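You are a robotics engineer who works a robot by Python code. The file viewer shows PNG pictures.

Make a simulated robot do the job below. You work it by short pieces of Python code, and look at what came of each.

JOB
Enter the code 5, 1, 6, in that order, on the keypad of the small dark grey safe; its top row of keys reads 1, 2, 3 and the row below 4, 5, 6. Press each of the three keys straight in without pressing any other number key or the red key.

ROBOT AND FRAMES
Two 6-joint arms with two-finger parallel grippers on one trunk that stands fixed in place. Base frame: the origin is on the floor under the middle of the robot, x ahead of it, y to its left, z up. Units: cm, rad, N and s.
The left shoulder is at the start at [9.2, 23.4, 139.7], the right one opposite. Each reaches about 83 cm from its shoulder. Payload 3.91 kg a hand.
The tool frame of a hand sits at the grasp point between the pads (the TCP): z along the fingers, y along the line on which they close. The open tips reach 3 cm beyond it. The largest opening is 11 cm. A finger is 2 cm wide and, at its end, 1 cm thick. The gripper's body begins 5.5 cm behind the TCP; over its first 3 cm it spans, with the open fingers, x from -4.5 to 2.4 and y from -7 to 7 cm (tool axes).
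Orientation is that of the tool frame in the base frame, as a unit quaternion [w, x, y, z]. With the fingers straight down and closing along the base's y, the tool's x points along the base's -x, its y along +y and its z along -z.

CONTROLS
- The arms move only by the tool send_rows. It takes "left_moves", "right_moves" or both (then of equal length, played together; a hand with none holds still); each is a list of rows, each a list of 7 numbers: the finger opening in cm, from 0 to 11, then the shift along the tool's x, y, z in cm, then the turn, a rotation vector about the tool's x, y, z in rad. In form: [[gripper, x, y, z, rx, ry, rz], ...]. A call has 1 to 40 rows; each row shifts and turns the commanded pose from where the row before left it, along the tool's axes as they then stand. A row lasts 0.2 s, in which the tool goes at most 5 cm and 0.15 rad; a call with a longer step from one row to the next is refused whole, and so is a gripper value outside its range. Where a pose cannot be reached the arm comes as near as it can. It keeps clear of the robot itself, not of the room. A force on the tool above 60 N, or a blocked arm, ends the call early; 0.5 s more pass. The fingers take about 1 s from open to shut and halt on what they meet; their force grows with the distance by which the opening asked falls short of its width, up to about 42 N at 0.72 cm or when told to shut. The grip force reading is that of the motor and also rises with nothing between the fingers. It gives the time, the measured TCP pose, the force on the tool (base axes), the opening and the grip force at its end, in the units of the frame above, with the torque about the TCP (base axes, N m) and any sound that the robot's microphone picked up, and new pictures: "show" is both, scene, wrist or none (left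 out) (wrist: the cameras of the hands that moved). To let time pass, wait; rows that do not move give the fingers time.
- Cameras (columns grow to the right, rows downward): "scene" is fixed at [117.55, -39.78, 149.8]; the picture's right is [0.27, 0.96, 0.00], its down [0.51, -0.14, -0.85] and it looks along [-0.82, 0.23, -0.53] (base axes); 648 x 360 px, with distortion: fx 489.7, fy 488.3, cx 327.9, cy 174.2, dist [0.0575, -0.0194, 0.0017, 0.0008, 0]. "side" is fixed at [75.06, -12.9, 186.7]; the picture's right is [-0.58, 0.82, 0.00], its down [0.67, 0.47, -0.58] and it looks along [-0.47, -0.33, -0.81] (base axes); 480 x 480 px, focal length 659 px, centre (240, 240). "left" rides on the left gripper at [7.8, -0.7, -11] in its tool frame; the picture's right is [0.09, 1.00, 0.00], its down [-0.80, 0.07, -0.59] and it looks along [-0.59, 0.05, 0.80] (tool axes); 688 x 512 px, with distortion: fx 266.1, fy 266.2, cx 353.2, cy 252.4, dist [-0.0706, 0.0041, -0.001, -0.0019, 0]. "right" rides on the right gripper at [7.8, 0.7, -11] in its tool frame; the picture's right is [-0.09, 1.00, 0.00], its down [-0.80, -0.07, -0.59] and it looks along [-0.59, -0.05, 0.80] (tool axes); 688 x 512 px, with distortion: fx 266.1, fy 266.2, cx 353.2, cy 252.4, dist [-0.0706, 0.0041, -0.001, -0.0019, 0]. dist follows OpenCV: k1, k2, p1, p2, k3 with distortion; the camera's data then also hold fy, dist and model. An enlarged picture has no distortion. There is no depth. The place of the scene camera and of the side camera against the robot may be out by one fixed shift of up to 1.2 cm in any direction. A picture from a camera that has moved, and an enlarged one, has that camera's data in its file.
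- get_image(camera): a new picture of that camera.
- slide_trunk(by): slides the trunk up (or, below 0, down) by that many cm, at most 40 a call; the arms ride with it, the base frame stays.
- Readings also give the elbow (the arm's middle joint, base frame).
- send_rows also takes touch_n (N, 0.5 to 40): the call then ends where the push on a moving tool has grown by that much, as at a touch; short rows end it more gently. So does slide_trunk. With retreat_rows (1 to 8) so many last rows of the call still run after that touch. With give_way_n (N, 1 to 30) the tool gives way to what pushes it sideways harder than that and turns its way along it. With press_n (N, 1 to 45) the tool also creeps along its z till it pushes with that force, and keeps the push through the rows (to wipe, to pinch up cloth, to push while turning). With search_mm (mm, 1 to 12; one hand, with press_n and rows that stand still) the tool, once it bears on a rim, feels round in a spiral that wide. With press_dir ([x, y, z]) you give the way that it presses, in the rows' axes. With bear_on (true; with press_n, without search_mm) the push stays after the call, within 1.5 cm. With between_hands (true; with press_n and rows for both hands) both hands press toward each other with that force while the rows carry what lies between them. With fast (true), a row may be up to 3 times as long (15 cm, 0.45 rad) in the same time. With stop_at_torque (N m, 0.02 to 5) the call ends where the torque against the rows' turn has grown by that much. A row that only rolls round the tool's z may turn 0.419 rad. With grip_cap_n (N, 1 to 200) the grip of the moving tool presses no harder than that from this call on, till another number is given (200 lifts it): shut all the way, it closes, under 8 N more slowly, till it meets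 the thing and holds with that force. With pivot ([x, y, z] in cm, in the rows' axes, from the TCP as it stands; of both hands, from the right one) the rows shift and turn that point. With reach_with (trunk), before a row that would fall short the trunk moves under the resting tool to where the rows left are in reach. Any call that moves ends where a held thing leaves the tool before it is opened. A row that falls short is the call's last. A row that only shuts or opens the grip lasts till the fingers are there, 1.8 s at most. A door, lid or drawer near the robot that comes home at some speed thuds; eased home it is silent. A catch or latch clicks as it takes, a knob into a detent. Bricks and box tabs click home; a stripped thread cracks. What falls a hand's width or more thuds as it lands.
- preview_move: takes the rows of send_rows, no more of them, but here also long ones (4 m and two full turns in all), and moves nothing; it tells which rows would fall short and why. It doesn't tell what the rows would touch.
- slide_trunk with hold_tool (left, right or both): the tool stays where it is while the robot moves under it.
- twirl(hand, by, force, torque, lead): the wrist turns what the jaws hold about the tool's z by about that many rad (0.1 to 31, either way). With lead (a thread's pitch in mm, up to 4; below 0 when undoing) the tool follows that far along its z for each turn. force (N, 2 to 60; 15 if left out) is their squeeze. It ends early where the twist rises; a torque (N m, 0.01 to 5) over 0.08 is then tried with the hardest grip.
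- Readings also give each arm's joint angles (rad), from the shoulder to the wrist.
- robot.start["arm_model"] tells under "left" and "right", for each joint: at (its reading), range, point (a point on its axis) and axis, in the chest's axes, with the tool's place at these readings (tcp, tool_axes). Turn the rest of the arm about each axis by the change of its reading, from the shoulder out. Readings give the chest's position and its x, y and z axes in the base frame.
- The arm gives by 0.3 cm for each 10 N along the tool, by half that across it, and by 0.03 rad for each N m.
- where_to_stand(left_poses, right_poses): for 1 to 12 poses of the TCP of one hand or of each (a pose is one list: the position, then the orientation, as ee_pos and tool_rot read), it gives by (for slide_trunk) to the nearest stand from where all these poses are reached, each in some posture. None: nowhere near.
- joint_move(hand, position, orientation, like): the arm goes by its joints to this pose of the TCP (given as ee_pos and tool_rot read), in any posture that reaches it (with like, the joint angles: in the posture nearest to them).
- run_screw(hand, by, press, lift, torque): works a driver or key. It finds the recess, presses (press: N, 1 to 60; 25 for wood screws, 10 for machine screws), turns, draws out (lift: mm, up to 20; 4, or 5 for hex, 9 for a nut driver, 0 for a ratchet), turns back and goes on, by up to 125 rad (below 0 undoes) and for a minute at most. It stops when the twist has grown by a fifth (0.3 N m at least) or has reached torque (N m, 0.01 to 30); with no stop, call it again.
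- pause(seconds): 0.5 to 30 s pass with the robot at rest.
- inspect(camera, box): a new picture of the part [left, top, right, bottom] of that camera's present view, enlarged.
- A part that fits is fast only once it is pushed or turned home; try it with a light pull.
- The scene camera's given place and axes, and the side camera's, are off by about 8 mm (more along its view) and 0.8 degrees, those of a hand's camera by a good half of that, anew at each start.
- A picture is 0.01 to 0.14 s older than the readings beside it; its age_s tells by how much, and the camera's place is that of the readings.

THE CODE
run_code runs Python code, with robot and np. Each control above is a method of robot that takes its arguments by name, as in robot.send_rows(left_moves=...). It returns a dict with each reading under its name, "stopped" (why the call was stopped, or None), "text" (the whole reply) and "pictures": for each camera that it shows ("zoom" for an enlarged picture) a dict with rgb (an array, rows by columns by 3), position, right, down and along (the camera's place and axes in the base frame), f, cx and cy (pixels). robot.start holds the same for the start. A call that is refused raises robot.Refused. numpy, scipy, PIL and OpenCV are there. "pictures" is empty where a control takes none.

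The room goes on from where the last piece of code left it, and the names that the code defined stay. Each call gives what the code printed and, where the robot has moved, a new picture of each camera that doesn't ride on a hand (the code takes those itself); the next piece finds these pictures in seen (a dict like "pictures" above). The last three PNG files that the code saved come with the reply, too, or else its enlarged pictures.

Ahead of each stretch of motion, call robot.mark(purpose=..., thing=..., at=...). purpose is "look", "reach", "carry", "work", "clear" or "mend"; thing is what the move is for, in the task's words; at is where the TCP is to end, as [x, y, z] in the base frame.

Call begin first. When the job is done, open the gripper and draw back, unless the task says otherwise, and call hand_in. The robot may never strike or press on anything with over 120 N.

Request:
begin()

```text
The code runs in /workdir/runs/start0.
time_s: 0.0
left_ee_pos: [64.19, 23.39, 93.58]
left_tool_rot: [-0.001, 0.0, 1.0, 0.001]
left_force: [-1.0, 0.2, 0.7]
left_wrist_torque: [-0.02, 0.03, 0.0]
left_finger_gap: 11.02
left_gripper_force: 0.1
left_joint angles: [0.77, 0.134, 0.0, 0.782, 0.168, -1.532, 0.075]
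left_elbow: [34.62, 25.21, 115.78]
right_ee_pos: [36.79, -41.61, 114.75]
right_tool_rot: [0.0, 0.001, 1.0, 0.0]
right_force: [-0.4, 0.5, 1.3]
right_wrist_torque: [0.02, -0.04, -0.01]
right_finger_gap: 10.98
right_gripper_force: 0.1
right_joint angles: [-0.799, 2.541, 0.0, 2.122, 2.035, -0.393, 0.461]
right_elbow: [24.62, -45.4, 160.44]
trunk travel left (down, up): [-88.7, 5.3]
chest position: [0.72, -0.06, 139.2]
chest axes: [[1.0, 0.0, -0.0042], [0.0, 1.0, 0.0011], [0.0042, -0.0011, 1.0]]
at 0 s; pictures: scene, side
```

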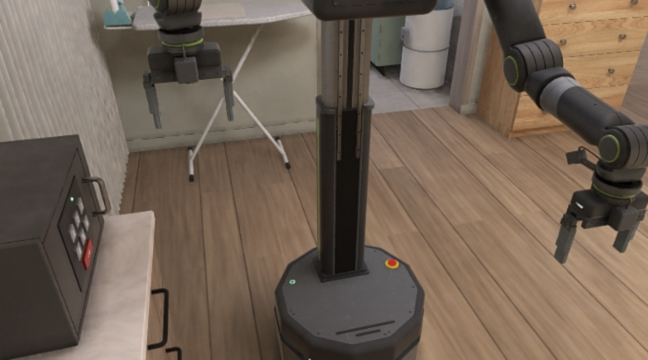

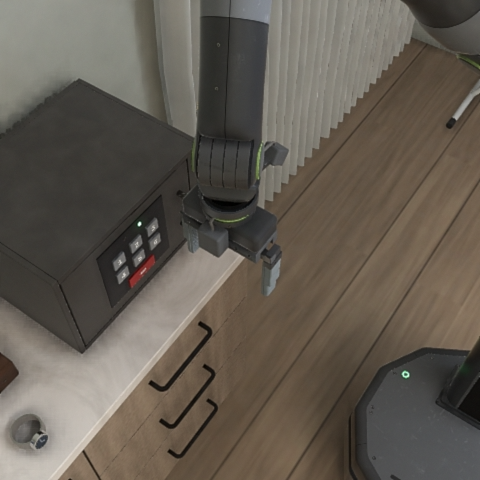

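```python
from PIL import Image
print(robot.start.keys())
print(robot.start['arm_model'])
a=robot.inspect(camera='side',box=[90,195,190,310])
b=robot.inspect(camera='scene',box=[40,170,130,290])
c=robot.get_image(camera='right')
print(a['text'],b['text'],c['text'])
za=a['pictures']['zoom'];zb=b['pictures']['zoom'];w0=c['pictures']['right']
for n,p in [('za',za),('zb',zb),('w0',w0)]:
    print(n,{k:(v if k!='rgb' else v.shape) for k,v in p.items()})
    Image.fromarray(p['rgb']).save(n+'.png')
```

```text
dict_keys(['stopped', 'text', 'time_s', 'left_ee_pos', 'left_tool_rot', 'left_force', 'left_wrist_torque', 'left_finger_gap', 'left_gripper_force', 'left_joint angles', 'left_elbow', 'right_ee_pos', 'right_tool_rot', 'right_force', 'right_wrist_torque', 'right_finger_gap', 'right_gripper_force', 'right_joint angles', 'right_elbow', 'trunk travel left (down, up)', 'chest position', 'chest axes', 'pictures', 'arm_model'])
{'left': {'at': [0.76952, 0.13526, 0.0, 0.78261, 0.16668, -1.53257, 0.07522], 'range': [[-1.15192, 2.96706], [-0.40143, 2.56563], [0.0, 0.0], [0.03491, 2.51327], [-2.86234, 2.86234], [-2.00713, 2.00713], [-3.00197, 3.00197]], 'point': [[7.41, 16.65, 0.03], [8.61, 23.53, 0.5], [15.9, 24.21, -7.02], [34.34, 25.46, -23.23], [43.55, 25.1, -25.49], [63.21, 23.62, -26.1], [63.25, 23.61, -31.59]], 'axis': [[0.001, -0.9692, -0.2463], [0.7154, -0.1714, 0.6773], [0.0, 0.0, 0.0], [-0.079, -0.9831, -0.1653], [-0.9967, 0.0749, 0.0307], [-0.0749, -0.9972, 0.0005], [-0.0075, 0.0011, 1.0]], 'slides': [False, False, False, False, False, False, False], 'tcp': [63.35, 23.6, -45.09], 'tool_axes': [[-1.0, -0.0003, -0.0075], [-0.0003, 1.0, -0.0011], [0.0075, -0.0011, -1.0]]}, 'right': {'at': [-0.79971, 2.54085, 0.0, 2.12145, 2.0354, -0.39305, 0.46024], 'range': [[-1.15192, 2.96706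], [-0.40143, 2.56563], [0.0, 0.0], [0.03491, 2.51327], [-2.86234, 2.86234], [-2.00713, 2.00713], [-3.00197, 3.00197]], 'point': [[7.41, -16.35, 0.07], [6.16, -23.22, 0.58], [11.1, -29.67, 7.24], [24.02, -45.07, 21.38], [28.81, -44.73, 13.19], [35.72, -41.39, -4.98], [35.76, -41.39, -10.48]], 'axis': [[-0.0011, -0.9686, 0.2485], [-0.6998, 0.1782, 0.6918], [0.0, 0.0, 0.0], [0.5377, 0.7689, 0.3459], [0.3503, 0.1694, -0.9212], [0.4446, -0.8957, 0.0043], [0.0079, -0.0009, -1.0]], 'slides': [False, False, False, False, False, False, False], 'tcp': [35.87, -41.4, -23.98], 'tool_axes': [[-1.0, -0.0005, -0.0079], [-0.0005, 1.0, -0.0009], [0.0079, -0.0009, -1.0]]}}
4.17 times; it has an f, cx and cy of its own 3.02 times; it has an f, cx and cy of its own taken
za {'position': array([ 75.06, -12.9 , 186.7 ]), 'right': array([-0.5762,  0.8173,  0.    ]), 'down': array([ 0.6654,  0.4692, -0.5806]), 'along': array([-0.4745, -0.3346, -0.8142]), 'f': 2752.3, 'cx': 657.4, 'cy': 187.8, 'age_s': 0.029, 'rgb': (480, 480, 3)}
zb {'position': array([117.55, -39.78, 149.8 ]), 'right': array([0.2668, 0.9638, 0.    ]), 'down': array([ 0.5115, -0.1416, -0.8475]), 'along': array([-0.8168,  0.2261, -0.5308]), 'f': 1478.5, 'cx': 1009.3, 'cy': 13.1, 'age_s': 0.027, 'rgb': (359, 648, 3)}
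w0 {'position': array([ 28.97, -40.96, 125.87]), 'right': array([8.750e-02, 9.962e-01, 8.000e-04]), 'down': array([ 0.8014, -0.0708,  0.594 ]), 'along': array([ 0.5918, -0.0513, -0.8044]), 'f': 266.1, 'cx': 353.2, 'cy': 252.4, 'fy': 266.2, 'dist': array([-0.0706,  0.0041, -0.001 , -0.0019,  0.    ]), 'model': 'radial', 'age_s': 0.029, 'rgb': (512, 688, 3)}
at 0 s; pictures: za.png, zb.png, w0.png
```

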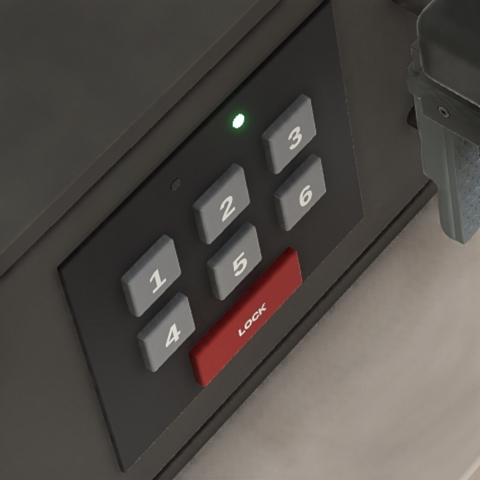

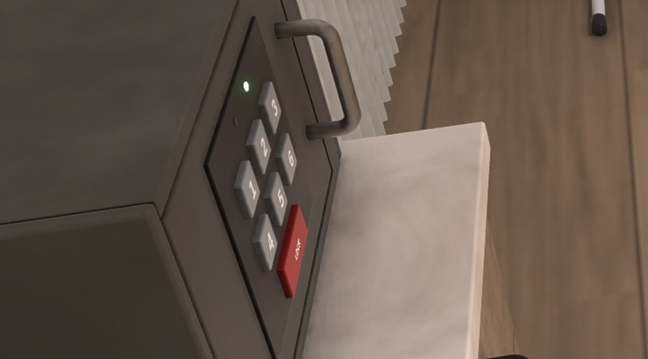

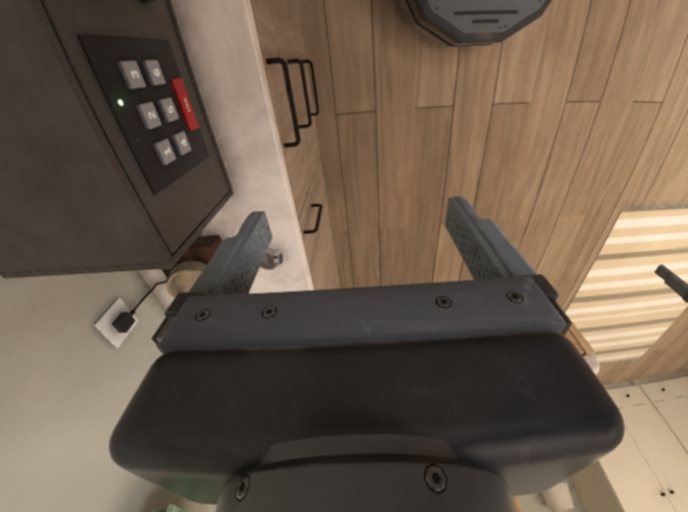

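```python
c=robot.inspect(camera='right',box=[70,20,230,200]);zc=c['pictures']['zoom']
print({k:(v if k!='rgb' else v.shape) for k,v in zc.items()})
def sv(p,n,s=2):
    im=Image.fromarray(p['rgb']);im.resize((im.width*s,im.height*s),Image.BICUBIC).save(n+'.png')
sv(za,'za');sv(zb,'zb');sv(zc,'zc')
```

```text
{'position': array([ 28.97, -40.96, 125.87]), 'right': array([8.750e-02, 9.962e-01, 8.000e-04]), 'down': array([ 0.8014, -0.0708,  0.594 ]), 'along': array([ 0.5918, -0.0513, -0.8044]), 'f': 619.6, 'cx': 875.0, 'cy': 633.4, 'age_s': 0.029, 'rgb': (510, 688, 3)}
at 0 s; pictures: za.png, zb.png, zc.png
```

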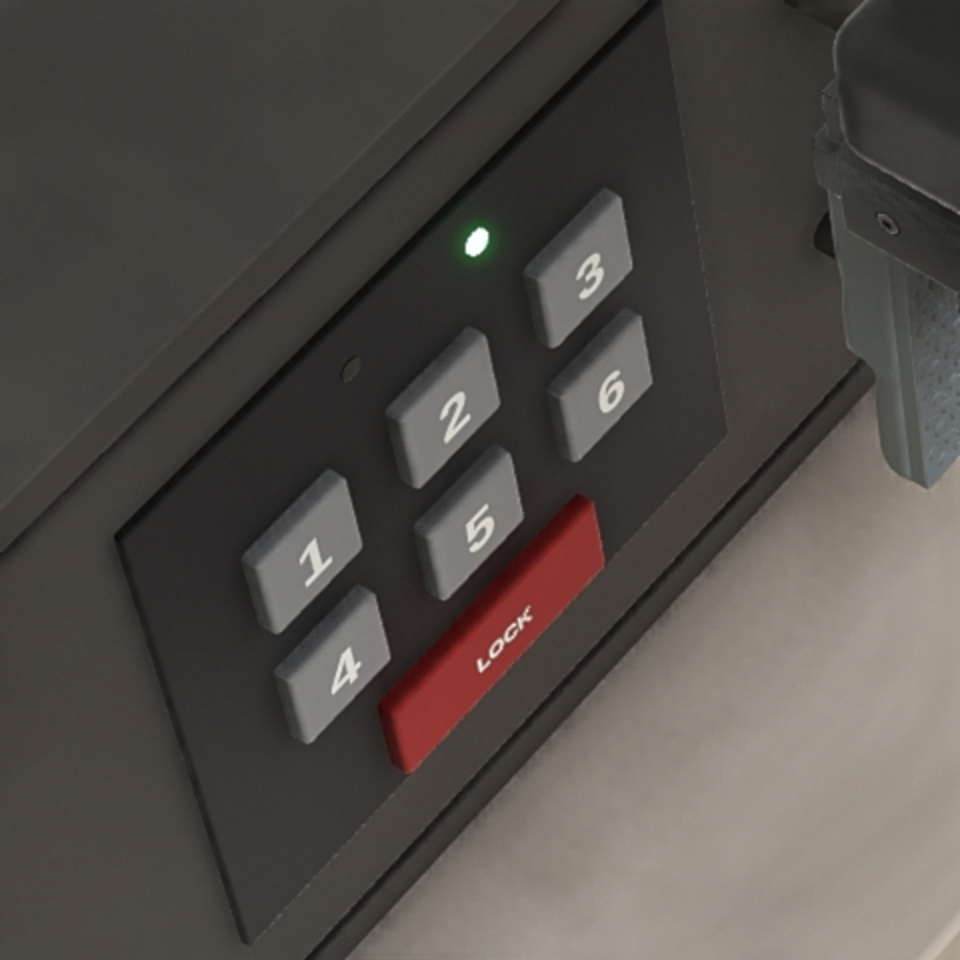

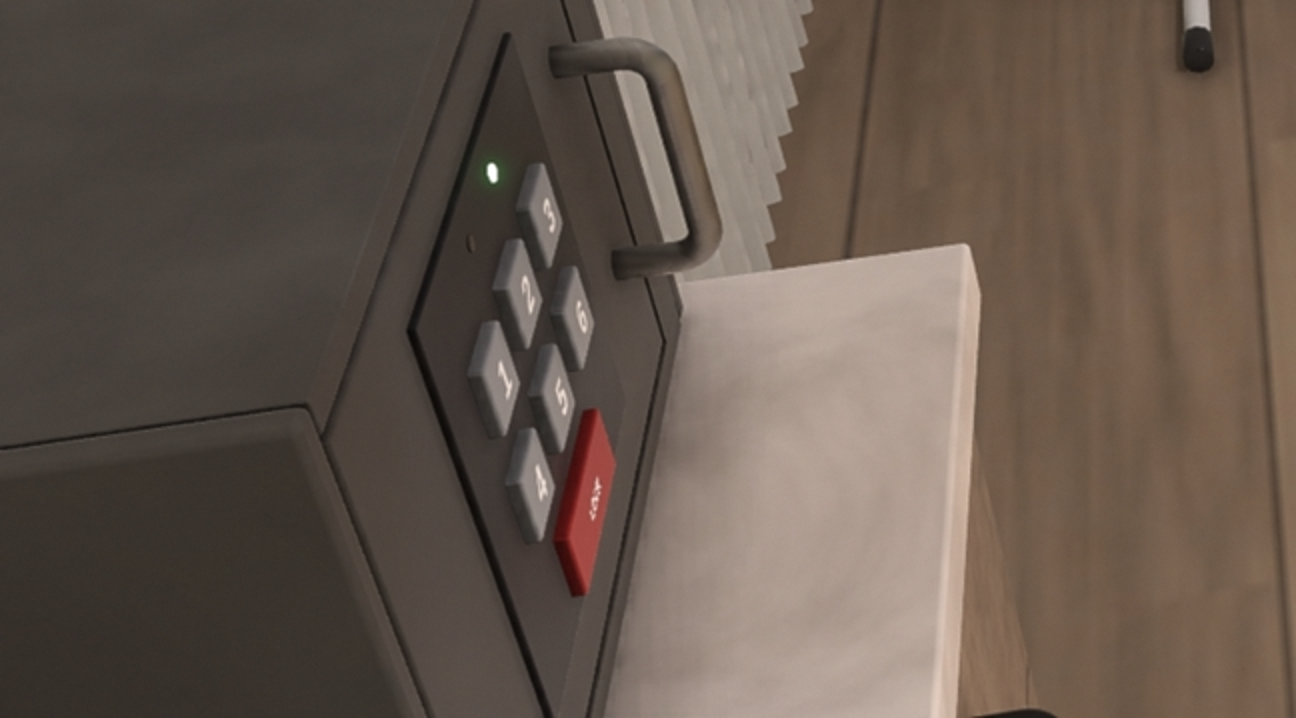

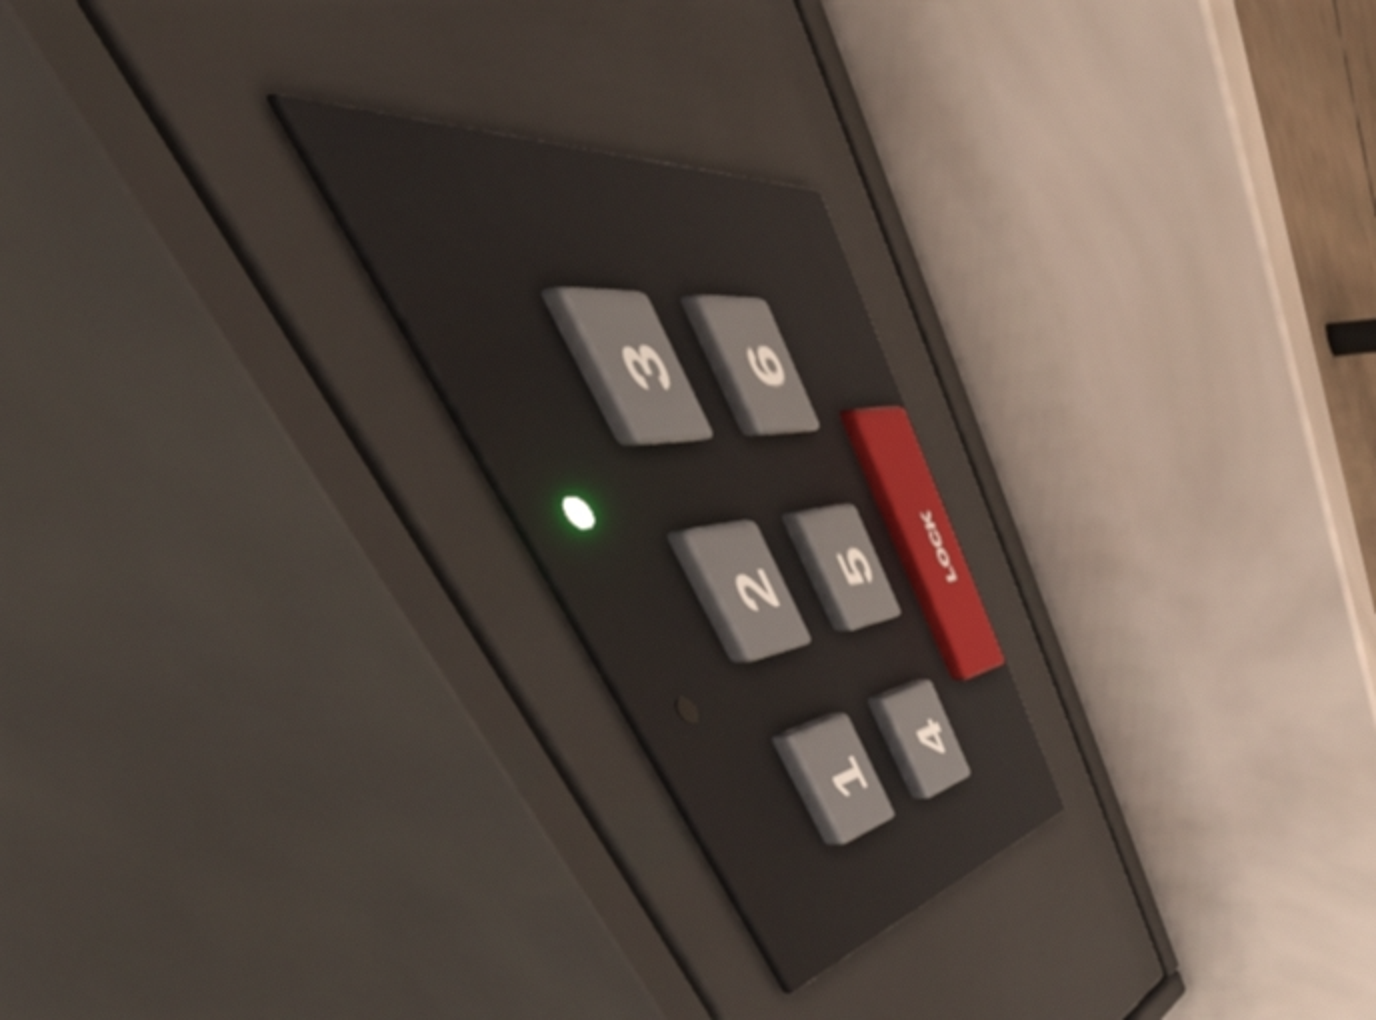

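```python
def ray(p,uv,s=2):
    u=(uv[0]+.5)/s-.5;v=(uv[1]+.5)/s-.5
    d=np.array(p['along'])+np.array(p['right'])*(u-p['cx'])/p['f']+np.array(p['down'])*(v-p['cy'])/p['f']
    return np.array(p['position'],float),d/np.linalg.norm(d)
def tri(rs):
    A=sum(np.eye(3)-np.outer(d,d) for o,d in rs);b=sum((np.eye(3)-np.outer(d,d))@o for o,d in rs)
    x=np.linalg.solve(A,b);return x,[round(float(np.linalg.norm(np.cross(x-o,d))),2) for o,d in rs]
obs={'1':[(315,562),(505,380),(850,777)],'2':[(455,416),(528,294),(757,588)],'3':[(591,275),(550,216),(647,367)],
'4':[(346,671),(541,484),(932,737)],'5':[(480,529),(562,399),(855,566)],'6':[(611,391),(581,317),(766,365)],
'led':[(477,241),(492,173),(578,512)],'led2':[(351,369),(470,243),(687,709)],'lock':[(504,639),(595,499),(938,547)],
'pTL':[(117,538),(410,330),(788,992)],'pTR':[(660,-2),(508,34),(271,97)],'pBR':[(727,436),None,(821,193)],'pBL':[(249,943),None,(1063,806)]}
P={}
for k,o in obs.items():
    rs=[ray(p,uv) for p,uv in zip([za,zb,zc],o) if uv]
    P[k],e=tri(rs)
    print(k,P[k].round(2),e, tri([rs[0],rs[-1]])[0].round(2), tri(rs[-2:])[0].round(2))
K=np.array([P[k] for k in '123456']);print(np.linalg.svd(K-K.mean(0))[2])
K=np.array([P[k] for k in ['pTL','pTR','pBR','pBL']]);print(np.linalg.svd(K-K.mean(0))[2])
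```

```text
1 [ 35.78 -65.75  91.9 ] [0.29, 0.08, 0.33] [ 35.79 -65.57  92.12] [ 35.88 -65.66  91.82]
2 [ 31.33 -65.7   91.95] [0.32, 0.05, 0.35] [ 31.36 -65.56  92.14] [ 31.43 -65.58  91.88]
3 [ 26.94 -65.64  92.01] [0.38, 0.05, 0.36] [ 27.01 -65.44  92.34] [ 27.07 -65.5   91.93]
4 [ 35.76 -65.75  87.7 ] [0.27, 0.09, 0.3] [ 35.78 -65.52  88.04] [ 35.86 -65.67  87.63]
5 [ 31.36 -65.73  87.7 ] [0.31, 0.07, 0.3] [ 31.41 -65.49  88.11] [ 31.47 -65.63  87.62]
6 [ 26.94 -65.67  87.78] [0.34, 0.05, 0.33] [ 27.04 -65.41  88.21] [ 27.06 -65.55  87.71]
led [ 29.36 -66.19  95.46] [0.37, 0.03, 0.39] [ 29.39 -66.09  95.59] [ 29.48 -66.05  95.38]
led2 [ 33.28 -66.23  95.44] [0.33, 0.06, 0.38] [ 33.3  -66.12  95.54] [ 33.38 -66.1   95.36]
lock [ 31.39 -65.73  83.41] [0.28, 0.07, 0.27] [ 31.45 -65.45  83.9 ] [ 31.49 -65.64  83.34]
pTL [ 39.64 -66.5   96.85] [0.29, 0.09, 0.38] [ 39.64 -66.39  96.92] [ 39.72 -66.39  96.78]
pTR [ 23.03 -66.29  96.91] [0.42, 0.03, 0.39] [ 23.04 -66.28  96.96] [ 23.2  -66.11  96.85]
pBR [ 23.29 -65.89  81.79] [0.28, 0.28] [ 23.29 -65.89  81.79] [ 23.29 -65.89  81.79]
pBL [ 39.61 -66.28  81.31] [0.21, 0.21] [ 39.61 -66.28  81.31] [ 39.61 -66.28  81.31]
[[-0.99977659  0.01100923  0.01804326]
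 [ 0.01809974  0.00505241  0.99982342]
 [-0.01091612 -0.99992663  0.00525054]]
[[-0.98640461  0.01484424  0.16366306]
 [-0.16330582  0.02273412 -0.98631352]
 [-0.01836181 -0.99963134 -0.02000089]]
at 0 s; pictures: none, as the robot has not moved
```

```python
import cv2
from scipy.spatial.transform import Rotation as R, Slerp
S=robot.start['pictures']
def rayd(p,uv):
    Km=np.array([[p['f'],0,p['cx']],[0,p.get('fy',p['f']),p['cy']],[0,0,1]])
    n=cv2.undistortPoints(np.array([[uv]],float),Km,np.array(p.get('dist',np.zeros(5)),float))[0,0]
    d=np.array(p['along'])+np.array(p['right'])*n[0]+np.array(p['down'])*n[1]
    return np.array(p['position'],float),d/np.linalg.norm(d)
print('safe bottom front',tri([rayd(S['scene'],(78,345)),rayd(S['side'],(82,352)),rayd(w0,(233,193))]))
print('safe top front',tri([rayd(S['scene'],(41,238)),rayd(S['side'],(58,281)),rayd(w0,(165,268))]))
def onp(r,ax,v):
    o,d=r;return o+d*(v-o[ax])/d[ax]
print('handle',onp(ray(zb,(553,62)),1,-66.4),onp(ray(zb,(616,265)),1,-66.4))
def q2R(q): return R.from_quat([q[1],q[2],q[3],q[0]])
def R2q(r): q=r.as_quat();return [q[3],q[0],q[1],q[2]]
def mkrows(p0,r0,poses,g):
    rows=[];p=np.array(p0,float);r=r0
    for i,(pp,rr) in enumerate(poses):
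        gg=g[i] if hasattr(g,'__len__') else g
        rows.append([float(gg)]+[float(x) for x in r.inv().apply(np.array(pp)-p)]+[float(x) for x in (r.inv()*rr).as_rotvec()])
        p=np.array(pp,float);r=rr
    return rows
n=np.array([-0.012,-1,0]);n/=np.linalg.norm(n)
def ori(roll):
    x0=np.cross([0,0,-1],n); up=np.array([0,0,1.])
    x=x0*np.cos(roll)+up*np.sin(roll)
    return R.from_matrix(np.array([x,np.cross(n,x),n]).T)
p0=np.array(robot.start['right_ee_pos']);r0=q2R(robot.start['right_tool_rot'])
for roll in [0,np.pi/4,np.pi/2]:
    r1=ori(roll);p1=np.array([31.5,-57,87.7])
    print(roll,r1.as_matrix().round(2).tolist())
    sl=Slerp([0,1],R.concatenate([r0,r1]))
    ts=np.linspace(0,1,21)[1:]
    rows=mkrows(p0,r0,[(p0+(p1-p0)*t,sl(t)) for t in ts],0)
    print(robot.preview_move(right_moves=rows)['text'])
    print(robot.where_to_stand(right_poses=[[float(x) for x in list(p)+R2q(r1)] for p in [p1,P['1']-n*2,P['5']-n*2,P['6']-n*2]])['text'])
```

```text
safe bottom front (array([ 48.31686158, -67.00945775,  76.6040724 ]), [0.1, 0.29, 0.24])
safe top front (array([ 47.64376959, -66.54536908, 100.70973729]), [0.22, 0.29, 0.17])
handle [ 18.50830109 -66.4         92.98686736] [ 18.5705965  -66.4         84.07176487]
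0 [[-1.0, 0.0, -0.01], [0.01, -0.0, -1.0], [0.0, -1.0, 0.0]]
right hand would fall short: row 1, 2, 3, 4, 5, 6, 7, 8, 9, 10, 11, 12, 13, 14, 15, 16, 17, 18, 19, 20 (row 1: joint 2 at its end (1 is at the shoulder); short by 1.1 cm and 0.052 rad; another posture of the arm reaches the last pose; with reach_with the robot looks for a place from which the rows are in reach)
by: -20.0
0.7853981633974483 [[-0.71, -0.71, -0.01], [0.01, 0.01, -1.0], [0.71, -0.71, -0.0]]
right hand would fall short: row 1, 2, 3, 4, 5, 6, 7, 8, 9, 10, 11, 12, 13, 14, 15, 16, 17, 18, 19, 20 (row 1: joint 2 at its end (1 is at the shoulder); short by 1.3 cm and 0.07 rad; another posture of the arm reaches the last pose; with reach_with the robot looks for a place from which the rows are in reach)
by: -20.0
1.5707963267948966 [[-0.0, -1.0, -0.01], [-0.0, 0.01, -1.0], [1.0, -0.0, -0.0]]
right hand would fall short: row 1, 2, 3, 4, 5, 6, 7, 8, 9, 10, 11, 12, 13, 14, 15, 16, 17, 18, 19, 20 (row 1: joint 2 at its end (1 is at the shoulder); short by 1.3 cm and 0.087 rad; another posture of the arm reaches the last pose; with reach_with the robot looks for a place from which the rows are in reach)
by: -20.0
at 0 s; pictures: scene, side
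```

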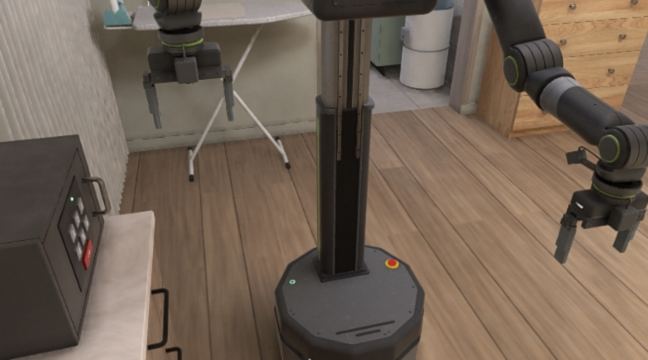

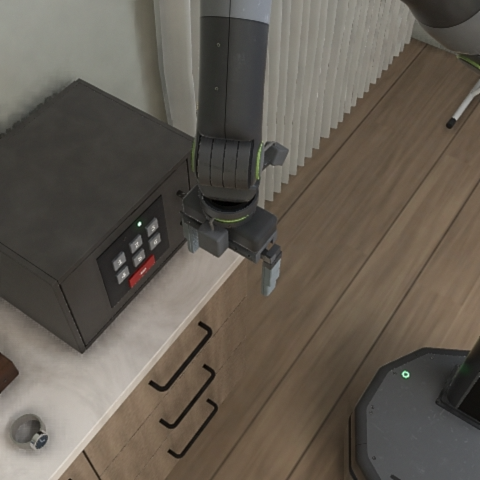

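```python
from scipy.optimize import least_squares
M=robot.start['arm_model']['right']
at=np.array(M['at']);rng=np.array(M['range']);pts=np.array(M['point']);axs=np.array(M['axis'])
C0=np.array(robot.start['chest position']);CA=np.array(robot.start['chest axes']).T
def fk(q,dz=0,full=False):
    Rm=np.eye(3);t=np.zeros(3);js=[]
    for i in range(7):
        js.append(Rm@pts[i]+t)
        if i==2: continue
        Ri=R.from_rotvec(axs[i]/np.linalg.norm(axs[i])*(q[i]-at[i])).as_matrix()
        t=t+Rm@(pts[i]-Ri@pts[i]);Rm=Rm@Ri
    c=C0+[0,0,dz]
    p=c+CA@(Rm@np.array(M['tcp'])+t);r=R.from_matrix(CA@Rm@np.array(M['tool_axes']).T)
    return (p,r,[c+CA@j for j in js]) if full else (p,r)
idx=[0,1,3,4,5,6]
def ik(p,r,q0,dz=0):
    def f(x):
        q=np.zeros(7);q[idx]=x;pp,rr=fk(q,dz);return np.r_[pp-p,30*(rr*r.inv()).as_rotvec()]
    s=least_squares(f,np.clip(np.array(q0)[idx],rng[idx,0]+1e-4,rng[idx,1]-1e-4),bounds=(rng[idx,0],rng[idx,1]),max_nfev=60)
    q=np.zeros(7);q[idx]=s.x;return q,np.linalg.norm(s.fun)
print(fk(at)[0])
rs=np.random.RandomState(0)
for dz in [0,-10,-20,-30,-40]:
  for roll in [np.pi/2]:
   for p1 in [np.array([31.4,-55,87.7]),np.array([31.4,-63,87.7])]:
    sols=[]
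    for k in range(20):
        q,e=ik(p1,ori(roll),rs.uniform(rng[:,0],rng[:,1]),dz)
        if e<.05 and not any(np.abs(q-s).max()<.05 for s in sols): sols.append(q)
    print(dz,p1)
    for s in sols: print('   ',s.round(2),'elbow',fk(s,dz,True)[2][3].round(1))
```

```text
[ 36.489284 -41.433622 115.023806]
0 [ 31.4 -55.   87.7]
    [-0.04  0.24  0.    1.01  1.78  1.45  2.15] elbow [  8.8 -31.7 105.2]
    [-0.04  0.24  0.    1.01 -1.37 -1.45 -0.99] elbow [  8.8 -31.7 105.2]
0 [ 31.4 -63.   87.7]
    [0.03 0.38 0.   0.83 1.87 1.33 2.25] elbow [ 11.  -36.3 106.8]
    [ 0.03  0.38  0.    0.83 -1.27 -1.33 -0.89] elbow [ 11.1 -36.3 106.8]
-10 [ 31.4 -55.   87.7]
    [-0.17  0.3   0.    1.51 -1.27 -1.52 -1.35] elbow [  3.9 -33.7  96. ]
    [-0.17  0.3   0.    1.51  1.87  1.52  1.79] elbow [  3.8 -33.7  96. ]
-10 [ 31.4 -63.   87.7]
    [-0.15  0.48  0.    1.38 -1.1  -1.46 -1.26] elbow [  4.9 -39.5  98.3]
    [-0.15  0.48  0.    1.38  2.04  1.46  1.88] elbow [  4.9 -39.5  98.2]
-20 [ 31.4 -55.   87.7]
    [-0.21  0.41  0.    1.87  1.97  1.65  1.5 ] elbow [  2.6 -37.1  87.4]
    [-0.21  0.41  0.    1.87 -1.17 -1.65 -1.64] elbow [  2.6 -37.1  87.4]
-20 [ 31.4 -63.   87.7]
    [-0.21  0.64  0.    1.74 -0.94 -1.63 -1.5 ] elbow [  2.8 -44.2  91.4]
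    [-0.22  0.64  0.    1.74  2.2   1.63  1.64] elbow [  2.8 -44.2  91.4]
-30 [ 31.4 -55.   87.7]
    [-0.17  0.59  0.    2.15  2.09  1.85  1.24] elbow [  4.4 -42.7  80.2]
    [-0.17  0.59  0.    2.15 -1.05 -1.85 -1.9 ] elbow [  4.4 -42.7  80.2]
-30 [ 31.4 -63.   87.7]
    [-0.23  0.88  0.    2.    2.42  1.86  1.51] elbow [  3.3 -50.4  87.4]
    [-0.23  0.88  0.    2.   -0.72 -1.86 -1.63] elbow [  3.3 -50.4  87.4]
-40 [ 31.4 -55.   87.7]
-40 [ 31.4 -63.   87.7]
    [-1.02  2.45  0.    2.14 -2.37  1.77  2.97] elbow [ 25.3 -48.4 115.7]
    [-1.02  2.45  0.    2.14  0.77 -1.77 -0.17] elbow [ 25.3 -48.4 115.7]
at 0 s; pictures: none, as the robot has not moved
```

```python
print('counter edge',[onp(rayd(S['side'],uv),2,76.5).round(1) for uv in [(50,478),(150,360),(240,259)]],[onp(rayd(S['scene'],uv),2,76.5).round(1) for uv in [(153,212),(146,358)]])
print('blinds bottom if z=3',[onp(rayd(S['side'],uv),2,3).round(1) for uv in [(265,203),(340,120),(410,42)]],[onp(rayd(S['scene'],uv),2,3).round(1) for uv in [(128,155),(120,205)]])
for dz in [0,-10,-20]:
 for p1 in [np.array([31.4,-53,89.])]:
  q1,e=ik(p1,ori(np.pi/2),[-0.04,0.24,0,1.01,1.78,1.45,2.15],dz)
  print(dz,q1.round(2),e)
  for t in np.linspace(0,1,11):
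    p,r,js=fk(at+(q1-at)*t,dz,True)
    print('  ',round(t,1),'tcp',p.round(1),'z',r.as_matrix()[:,2].round(2),'wrist',js[5].round(1),'elbow',js[3].round(1))
for p in [np.array([31.4,-53,89.]),P['1']-n*2,P['5']-n*2,P['6']-n*2]:
    print(robot.where_to_stand(right_poses=[[float(x) for x in list(p)+R2q(ori(np.pi/2))]])['text'])
```

```text
counter edge [array([ 67.7, -56. ,  76.5]), array([ 42.1, -56.1,  76.5]), array([ 14.7, -55.5,  76.5])] [array([ 10.2, -55.4,  76.5]), array([ 54.6, -55.3,  76.5])]
blinds bottom if z=3 [array([-50.4, -90.4,   3. ]), array([-102. ,  -89.7,    3. ]), array([-161.2,  -88.9,    3. ])] [array([-161.3,  -86.6,    3. ]), array([-108.2,  -87.1,    3. ])]
0 [-0.07  0.21  0.    1.12  1.75  1.48  2.09] 2.6280880890410202e-14
   0.0 tcp [ 36.5 -41.4 115. ] z [ 0.  0. -1.] wrist [ 36.4 -41.4 134. ] elbow [ 24.8 -45.2 160.4]
   0.1 tcp [ 43.1 -44.1 117. ] z [ 0.36  0.13 -0.92] wrist [ 36.2 -46.7 134.5] elbow [ 19.3 -50.6 157.9]
   0.2 tcp [ 47.9 -48.7 120. ] z [ 0.68  0.16 -0.72] wrist [ 34.9 -51.8 133.6] elbow [ 14.  -54.7 153.5]
   0.3 tcp [ 50.1 -54.7 122.7] z [ 0.89  0.08 -0.44] wrist [ 33.1 -56.2 131.1] elbow [  9.2 -57.4 147.6]
   0.4 tcp [ 49.7 -61.3 123.8] z [ 0.98 -0.09 -0.16] wrist [ 31.  -59.5 126.9] elbow [  5.4 -58.3 140.7]
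   0.5 tcp [ 47.1 -67.2 122.4] z [ 0.95 -0.32  0.07] wrist [ 29.1 -61.2 121.1] elbow [  2.8 -57.6 133.1]
   0.6 tcp [ 43.2 -71.1 118.1] z [ 0.81 -0.55  0.21] wrist [ 27.8 -60.7 114.2] elbow [  1.6 -55.  125.4]
   0.7 tcp [ 39.  -72.1 111.4] z [ 0.61 -0.75  0.25] wrist [ 27.4 -57.8 106.7] elbow [  1.6 -50.8 118.3]
   0.8 tcp [ 35.4 -69.3 103.4] z [ 0.39 -0.9   0.21] wrist [ 28.  -52.3  99.4] elbow [  2.9 -45.1 112.2]
   0.9 tcp [ 32.8 -62.9  95.5] z [ 0.17 -0.98  0.12] wrist [ 29.5 -44.3  93.3] elbow [  4.9 -38.3 107.6]
   1.0 tcp [ 31.4 -53.   89. ] z [-0.01 -1.   -0.  ] wrist [ 31.6 -34.   89. ] elbow [  7.5 -30.6 104.9]
-10 [-0.18  0.26  0.    1.59  1.83  1.54  1.73] 2.4212790794274348e-14
   0.0 tcp [ 36.5 -41.4 105. ] z [ 0.  0. -1.] wrist [ 36.4 -41.4 124. ] elbow [ 24.8 -45.2 150.4]
   0.1 tcp [ 41.5 -42.4 106.2] z [ 0.33  0.17 -0.93] wrist [ 35.3 -45.6 123.9] elbow [ 19.6 -50.5 147.8]
   0.2 tcp [ 45.6 -44.8 108.5] z [ 0.63  0.24 -0.74] wrist [ 33.7 -49.4 122.6] elbow [ 14.3 -54.6 143.6]
   0.3 tcp [ 48.1 -48.6 111.1] z [ 0.86  0.2  -0.47] wrist [ 31.8 -52.4 120.1] elbow [  9.5 -57.3 138. ]
   0.4 tcp [ 48.6 -53.2 112.9] z [ 0.98  0.06 -0.19] wrist [ 30.  -54.3 116.5] elbow [  5.4 -58.3 131.4]
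   0.5 tcp [ 47.3 -57.9 113.1] z [ 0.99 -0.15  0.06] wrist [ 28.5 -55.  111.9] elbow [  2.3 -57.7 124.2]
   0.6 tcp [ 44.5 -61.7 111.2] z [ 0.89 -0.4   0.23] wrist [ 27.6 -54.1 106.8] elbow [  0.4 -55.3 116.8]
   0.7 tcp [ 40.9 -63.7 107.2] z [ 0.7  -0.64  0.3 ] wrist [ 27.5 -51.5 101.4] elbow [ -0.3 -51.4 109.8]
   0.8 tcp [ 37.1 -63.2 101.5] z [ 0.47 -0.84  0.27] wrist [ 28.1 -47.3  96.3] elbow [  0.  -46.1 103.7]
   0.9 tcp [ 33.9 -59.6  95.1] z [ 0.23 -0.96  0.16] wrist [ 29.6 -41.4  92. ] elbow [  1.4 -39.6  98.8]
   1.0 tcp [ 31.4 -53.   89. ] z [-0.01 -1.   -0.  ] wrist [ 31.6 -34.   89. ] elbow [  3.4 -32.3  95.6]
-20 [-0.2   0.35  0.    1.93  1.91  1.66  1.43] 3.539923089480304e-14
   0.0 tcp [ 36.5 -41.4  95. ] z [ 0.  0. -1.] wrist [ 36.4 -41.4 114. ] elbow [ 24.8 -45.2 140.4]
   0.1 tcp [ 40.7 -41.1  96. ] z [ 0.31  0.19 -0.93] wrist [ 34.8 -44.7 113.7] elbow [ 19.8 -50.3 138. ]
   0.2 tcp [ 44.4 -41.8  98.4] z [ 0.6   0.3  -0.74] wrist [ 33.  -47.5 112.4] elbow [ 14.7 -54.3 134. ]
   0.3 tcp [ 47.  -43.9 101.4] z [ 0.84  0.29 -0.47] wrist [ 31.1 -49.4 110.3] elbow [ 10.1 -57.  128.8]
   0.4 tcp [ 48.  -47.2 104.3] z [ 0.97  0.17 -0.17] wrist [ 29.6 -50.4 107.4] elbow [  6.  -58.2 122.6]
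   0.5 tcp [ 47.3 -51.  106. ] z [ 0.99 -0.04  0.11] wrist [ 28.4 -50.4 104. ] elbow [  2.9 -57.9 115.7]
   0.6 tcp [ 45.1 -54.8 106.1] z [ 0.91 -0.3   0.3 ] wrist [ 27.9 -49.2 100.4] elbow [  0.8 -56.1 108.6]
   0.7 tcp [ 41.8 -57.7 104. ] z [ 0.73 -0.56  0.38] wrist [ 27.9 -47.   96.7] elbow [-1.000e-01 -5.280e+01  1.018e+02]
   0.8 tcp [ 38.  -58.7 100. ] z [ 0.5  -0.79  0.35] wrist [ 28.6 -43.6  93.4] elbow [ -0.  -48.1  95.6]
   0.9 tcp [ 34.4 -57.2  94.7] z [ 0.24 -0.95  0.21] wrist [ 29.9 -39.2  90.7] elbow [  1.  -42.2  90.5]
   1.0 tcp [ 31.4 -53.   89. ] z [-0.01 -1.   -0.  ] wrist [ 31.6 -34.   89. ] elbow [  2.7 -35.5  86.7]
by: -10.0
by: -20.0
by: -20.0
by: -10.0
at 0 s; pictures: scene, side
```

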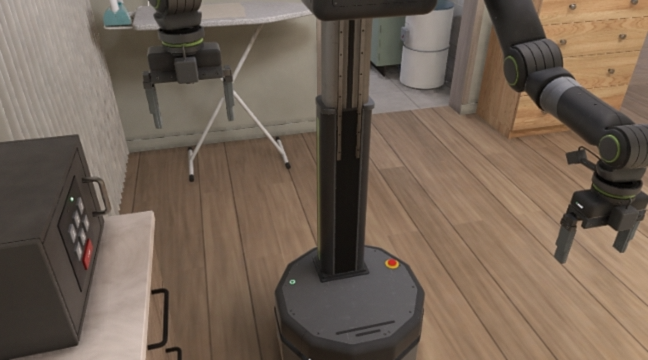

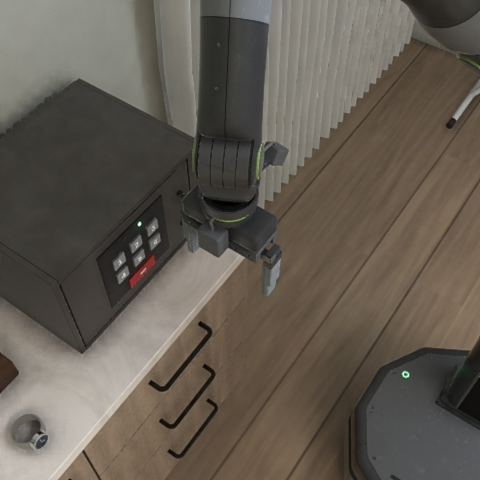

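```python
body=np.array([[x,y,z] for x in(-1,1) for y in(-6.5,6.5) for z in (3,)]+[[x,y,z] for x in(-4.5,2.4) for y in(-7,7) for z in (-5.5,-10)]+[[10,0,-10]])
for dz in [-20]:
 for p1 in [np.array([31.4,-53,89.]),np.array([31.4,-50,89.]),np.array([31.4,-48,89.])]:
  q1,e=ik(p1,ori(np.pi/2),[-0.04,0.24,0,1.01,1.78,1.45,2.15],dz)
  ymin=0;dev=0;pa=fk(at,dz)[0]
  for t in np.linspace(0,1,41):
    p,r,js=fk(at+(q1-at)*t,dz,True)
    b=p+r.apply(body);i=b[:,1].argmin()
    if b[i,1]<ymin:ymin=b[i,1];bb=b[i]
    s=np.clip((p-pa)@(p1-pa)/((p1-pa)@(p1-pa)),0,1);dev=max(dev,np.linalg.norm(p-pa-s*(p1-pa)))
  print(p1,q1.round(2),bb.round(1),round(dev,1),js[3].round(1))
l=robot.get_image(camera='left')['pictures']['left'];sv(l,'l',1)
```

```text
[ 31.4 -53.   89. ] [-0.2   0.35  0.    1.93  1.91  1.66  1.43] [ 33.9 -63.7 103.1] 19.1 [  2.7 -35.5  86.7]
[ 31.4 -50.   89. ] [-0.2   0.25  0.    1.96  1.81  1.63  1.39] [ 34.9 -61.6 104.2] 17.8 [  2.8 -31.8  85.6]
[ 31.4 -48.   89. ] [-0.2   0.17  0.    1.97  1.74  1.6   1.37] [ 34.6 -60.2 103.7] 16.7 [  2.8 -29.2  85. ]
at 0 s; pictures: l.png
```

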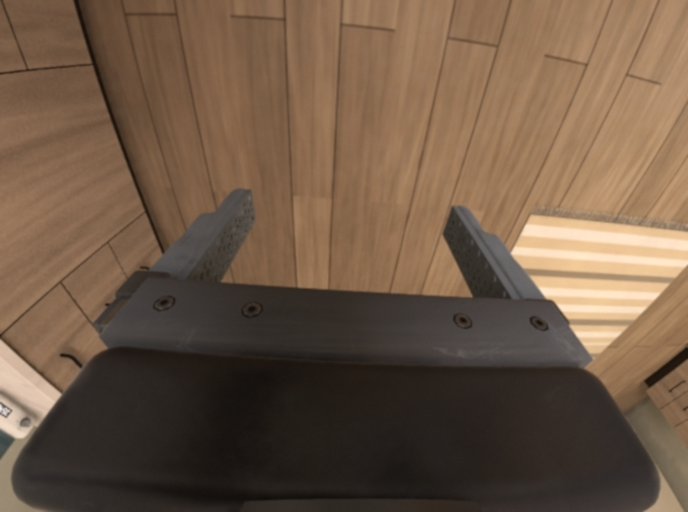

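```python
r1=ori(np.pi/2);p1=np.array([31.6,-49,88.])
q1,e=ik(p1,r1,[-0.2,0.24,0,1.9,1.78,1.6,1.4],-20)
robot.mark(purpose='reach',thing='key 5 of the safe keypad',at=[float(x) for x in p1])
a=robot.slide_trunk(by=-20);print(a['text'])
if not a['stopped']:
    a=robot.joint_move(hand='right',position=[float(x) for x in p1],orientation=[float(x) for x in R2q(r1)],like=[float(x) for x in q1]);print(a['text'])
    w1=robot.get_image(camera='right')['pictures']['right'];sv(w1,'w1',2)
```

```text
time_s: 3.0
left_ee_pos: [64.06, 23.43, 73.53]
left_tool_rot: [-0.001, 0.0, 1.0, 0.001]
left_force: [-1.0, -1.0, -0.1]
left_wrist_torque: [0.01, -0.03, 0.0]
left_finger_gap: 11.02
left_gripper_force: 0.2
left_joint angles: [0.773, 0.136, 0.0, 0.775, 0.166, -1.529, 0.075]
left_elbow: [34.75, 25.29, 95.9]
right_ee_pos: [36.86, -41.51, 94.75]
right_tool_rot: [-0.001, 0.001, 1.0, 0.0]
right_force: [0.4, 0.5, 0.2]
right_wrist_torque: [0.01, -0.01, 0.01]
right_finger_gap: 10.98
right_gripper_force: 0.1
right_joint angles: [-0.801, 2.543, 0.0, 2.119, 2.047, -0.394, 0.449]
right_elbow: [24.71, -45.27, 140.45]
trunk travel left (down, up): [-68.7, 25.3]
chest position: [0.57, -0.1, 119.28]
chest axes: [[1.0, 0.0, -0.0041], [0.0, 1.0, 0.001], [0.0041, -0.001, 1.0]]
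Traceback (most recent call last):
  File "code8", line 7, in <module>
    a=robot.joint_move(hand='right',position=[float(x) for x in p1],orientation=[float(x) for x in R2q(r1)],like=[float(x) for x in q1]);print(a['text'])
Refused: it found no way there; nothing moved
at 3 s; pictures: scene, side
```

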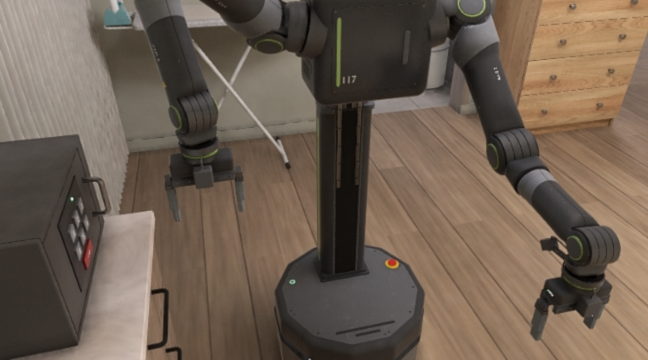

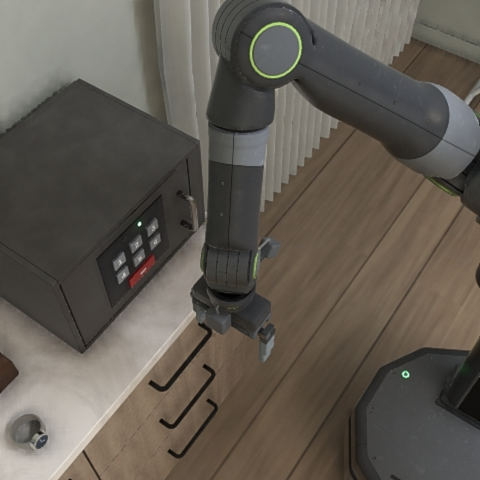

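```python
cur=a
p0=np.array(cur['right_ee_pos']);r0=q2R(cur['right_tool_rot']);qc=np.array(cur['right_joint angles'])
w1=robot.get_image(camera='right')['pictures']['right'];sv(w1,'w1',2)
for roll in [0,np.pi/4,np.pi/2]:
  for p in [[31.6,-49,88],[31.6,-53,88],[31.6,-57,88],[31.6,-50,94],[36,-52,92]]:
    r=ori(roll)
    q,e=ik(np.array(p),r,[-0.2,0.24,0,1.9,1.78,1.6,1.4],-20)
    print(round(roll,2),p,q.round(2),round(e,2),robot.where_to_stand(right_poses=[[float(x) for x in list(p)+R2q(r)]])['text'],'|',robot.preview_move(right_moves=mkrows(p0,r0,[(p,r)],11))['text'])
```

```text
0 [31.6, -49, 88] [-0.2   0.2   0.    1.93  1.77  1.61  2.98] 0.0 by: 0.0 | right hand would fall short: row 1 (row 1: joint 2 at its end (1 is at the shoulder); short by 11.1 cm and 1.553 rad; another posture of the arm reaches the last pose; with reach_with the robot looks for a place from which the rows are in reach)
0 [31.6, -53, 88] [-0.2   0.34  0.    1.91  1.91  1.65  3.  ] 0.5 by: 0.0 | right hand would fall short: row 1 (row 1: joint 2 at its end (1 is at the shoulder); short by 13.8 cm and 1.536 rad; another posture of the arm reaches the last pose; with reach_with the robot looks for a place from which the rows are in reach)
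0 [31.6, -57, 88] [-0.19  0.47  0.    1.89  2.04  1.68  3.  ] 1.88 by: 0.0 | right hand would fall short: row 1 (row 1: joint 2 at its end (1 is at the shoulder); short by 17.1 cm and 1.536 rad; another posture of the arm reaches the last pose; with reach_with the robot looks for a place from which the rows are in reach)
0 [31.6, -50, 94] [-0.17  0.3   0.    2.1   1.84  1.7   2.79] 0.0 by: 0.0 | right hand would fall short: row 1 (row 1: joint 2 at its end (1 is at the shoulder); short by 9.6 cm and 1.536 rad; another posture of the arm reaches the last pose; with reach_with the robot looks for a place from which the rows are in reach)
0 [36, -52, 92] [-0.06  0.34  0.    1.92  1.9   1.68  2.88] 0.0 by: 0.0 | right hand would fall short: row 1 (row 1: joint 2 at its end (1 is at the shoulder); short by 10.4 cm and 1.536 rad; another posture of the arm reaches the last pose; with reach_with the robot looks for a place from which the rows are in reach)
0.79 [31.6, -49, 88] [-0.2   0.2   0.    1.93  1.77  1.61  2.19] 0.0 by: 0.0 | right hand would fall short: row 1 (row 1: joint 2 at its end (1 is at the shoulder); short by 11.2 cm and 1.693 rad; another posture of the arm reaches the last pose; with reach_with the robot looks for a place from which the rows are in reach)
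0.79 [31.6, -53, 88] [-0.2   0.34  0.    1.9   1.9   1.64  2.24] 0.0 by: 0.0 | right hand would fall short: row 1 (row 1: joint 2 at its end (1 is at the shoulder); short by 14.1 cm and 1.693 rad; another posture of the arm reaches the last pose; with reach_with the robot looks for a place from which the rows are in reach)
0.79 [31.6, -57, 88] [-0.21  0.47  0.    1.85  2.03  1.66  2.31] 0.0 by: 0.0 | right hand would fall short: row 1 (row 1: joint 2 at its end (1 is at the shoulder); short by 17.3 cm and 1.693 rad; another posture of the arm reaches the last pose; with reach_with the robot looks for a place from which the rows are in reach)
0.79 [31.6, -50, 94] [-0.17  0.3   0.    2.1   1.84  1.7   2.01] 0.0 by: 0.0 | right hand would fall short: row 1 (row 1: joint 2 at its end (1 is at the shoulder); short by 9.8 cm and 1.693 rad; another posture of the arm reaches the last pose; with reach_with the robot looks for a place from which the rows are in reach)
0.79 [36, -52, 92] [-0.06  0.34  0.    1.92  1.9   1.68  2.09] 0.0 by: 0.0 | right hand would fall short: row 1 (row 1: joint 2 at its end (1 is at the shoulder); short by 10.6 cm and 1.693 rad; another posture of the arm reaches the last pose; with reach_with the robot looks for a place from which the rows are in reach)
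1.57 [31.6, -49, 88] [-0.2   0.2   0.    1.93  1.77  1.61  1.41] 0.0 by: 0.0 | right hand would fall short: row 1 (row 1: joint 2 at its end (1 is at the shoulder); short by 11.2 cm and 2.077 rad; another posture of the arm reaches the last pose; with reach_with the robot looks for a place from which the rows are in reach)
1.57 [31.6, -53, 88] [-0.2   0.34  0.    1.9   1.9   1.64  1.46] 0.0 by: 0.0 | right hand would fall short: row 1 (row 1: joint 2 at its end (1 is at the shoulder); short by 14.1 cm and 2.059 rad; another posture of the arm reaches the last pose; with reach_with the robot looks for a place from which the rows are in reach)
1.57 [31.6, -57, 88] [-0.2   0.47  0.    1.85  2.03  1.66  1.52] 0.0 by: 0.0 | right hand would fall short: row 1 (row 1: joint 2 at its end (1 is at the shoulder); short by 17.4 cm and 2.059 rad; another posture of the arm reaches the last pose; with reach_with the robot looks for a place from which the rows are in reach)
1.57 [31.6, -50, 94] [-0.17  0.3   0.    2.1   1.84  1.7   1.22] 0.0 by: 0.0 | right hand would fall short: row 1 (row 1: joint 2 at its end (1 is at the shoulder); short by 9.8 cm and 2.059 rad; another posture of the arm reaches the last pose; with reach_with the robot looks for a place from which the rows are in reach)
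1.57 [36, -52, 92] [-0.06  0.34  0.    1.92  1.9   1.68  1.3 ] 0.0 by: 0.0 | right hand would fall short: row 1 (row 1: joint 2 at its end (1 is at the shoulder); short by 10.7 cm and 2.077 rad; another posture of the arm reaches the last pose; with reach_with the robot looks for a place from which the rows are in reach)
at 3 s; pictures: scene, side, w1.png
```

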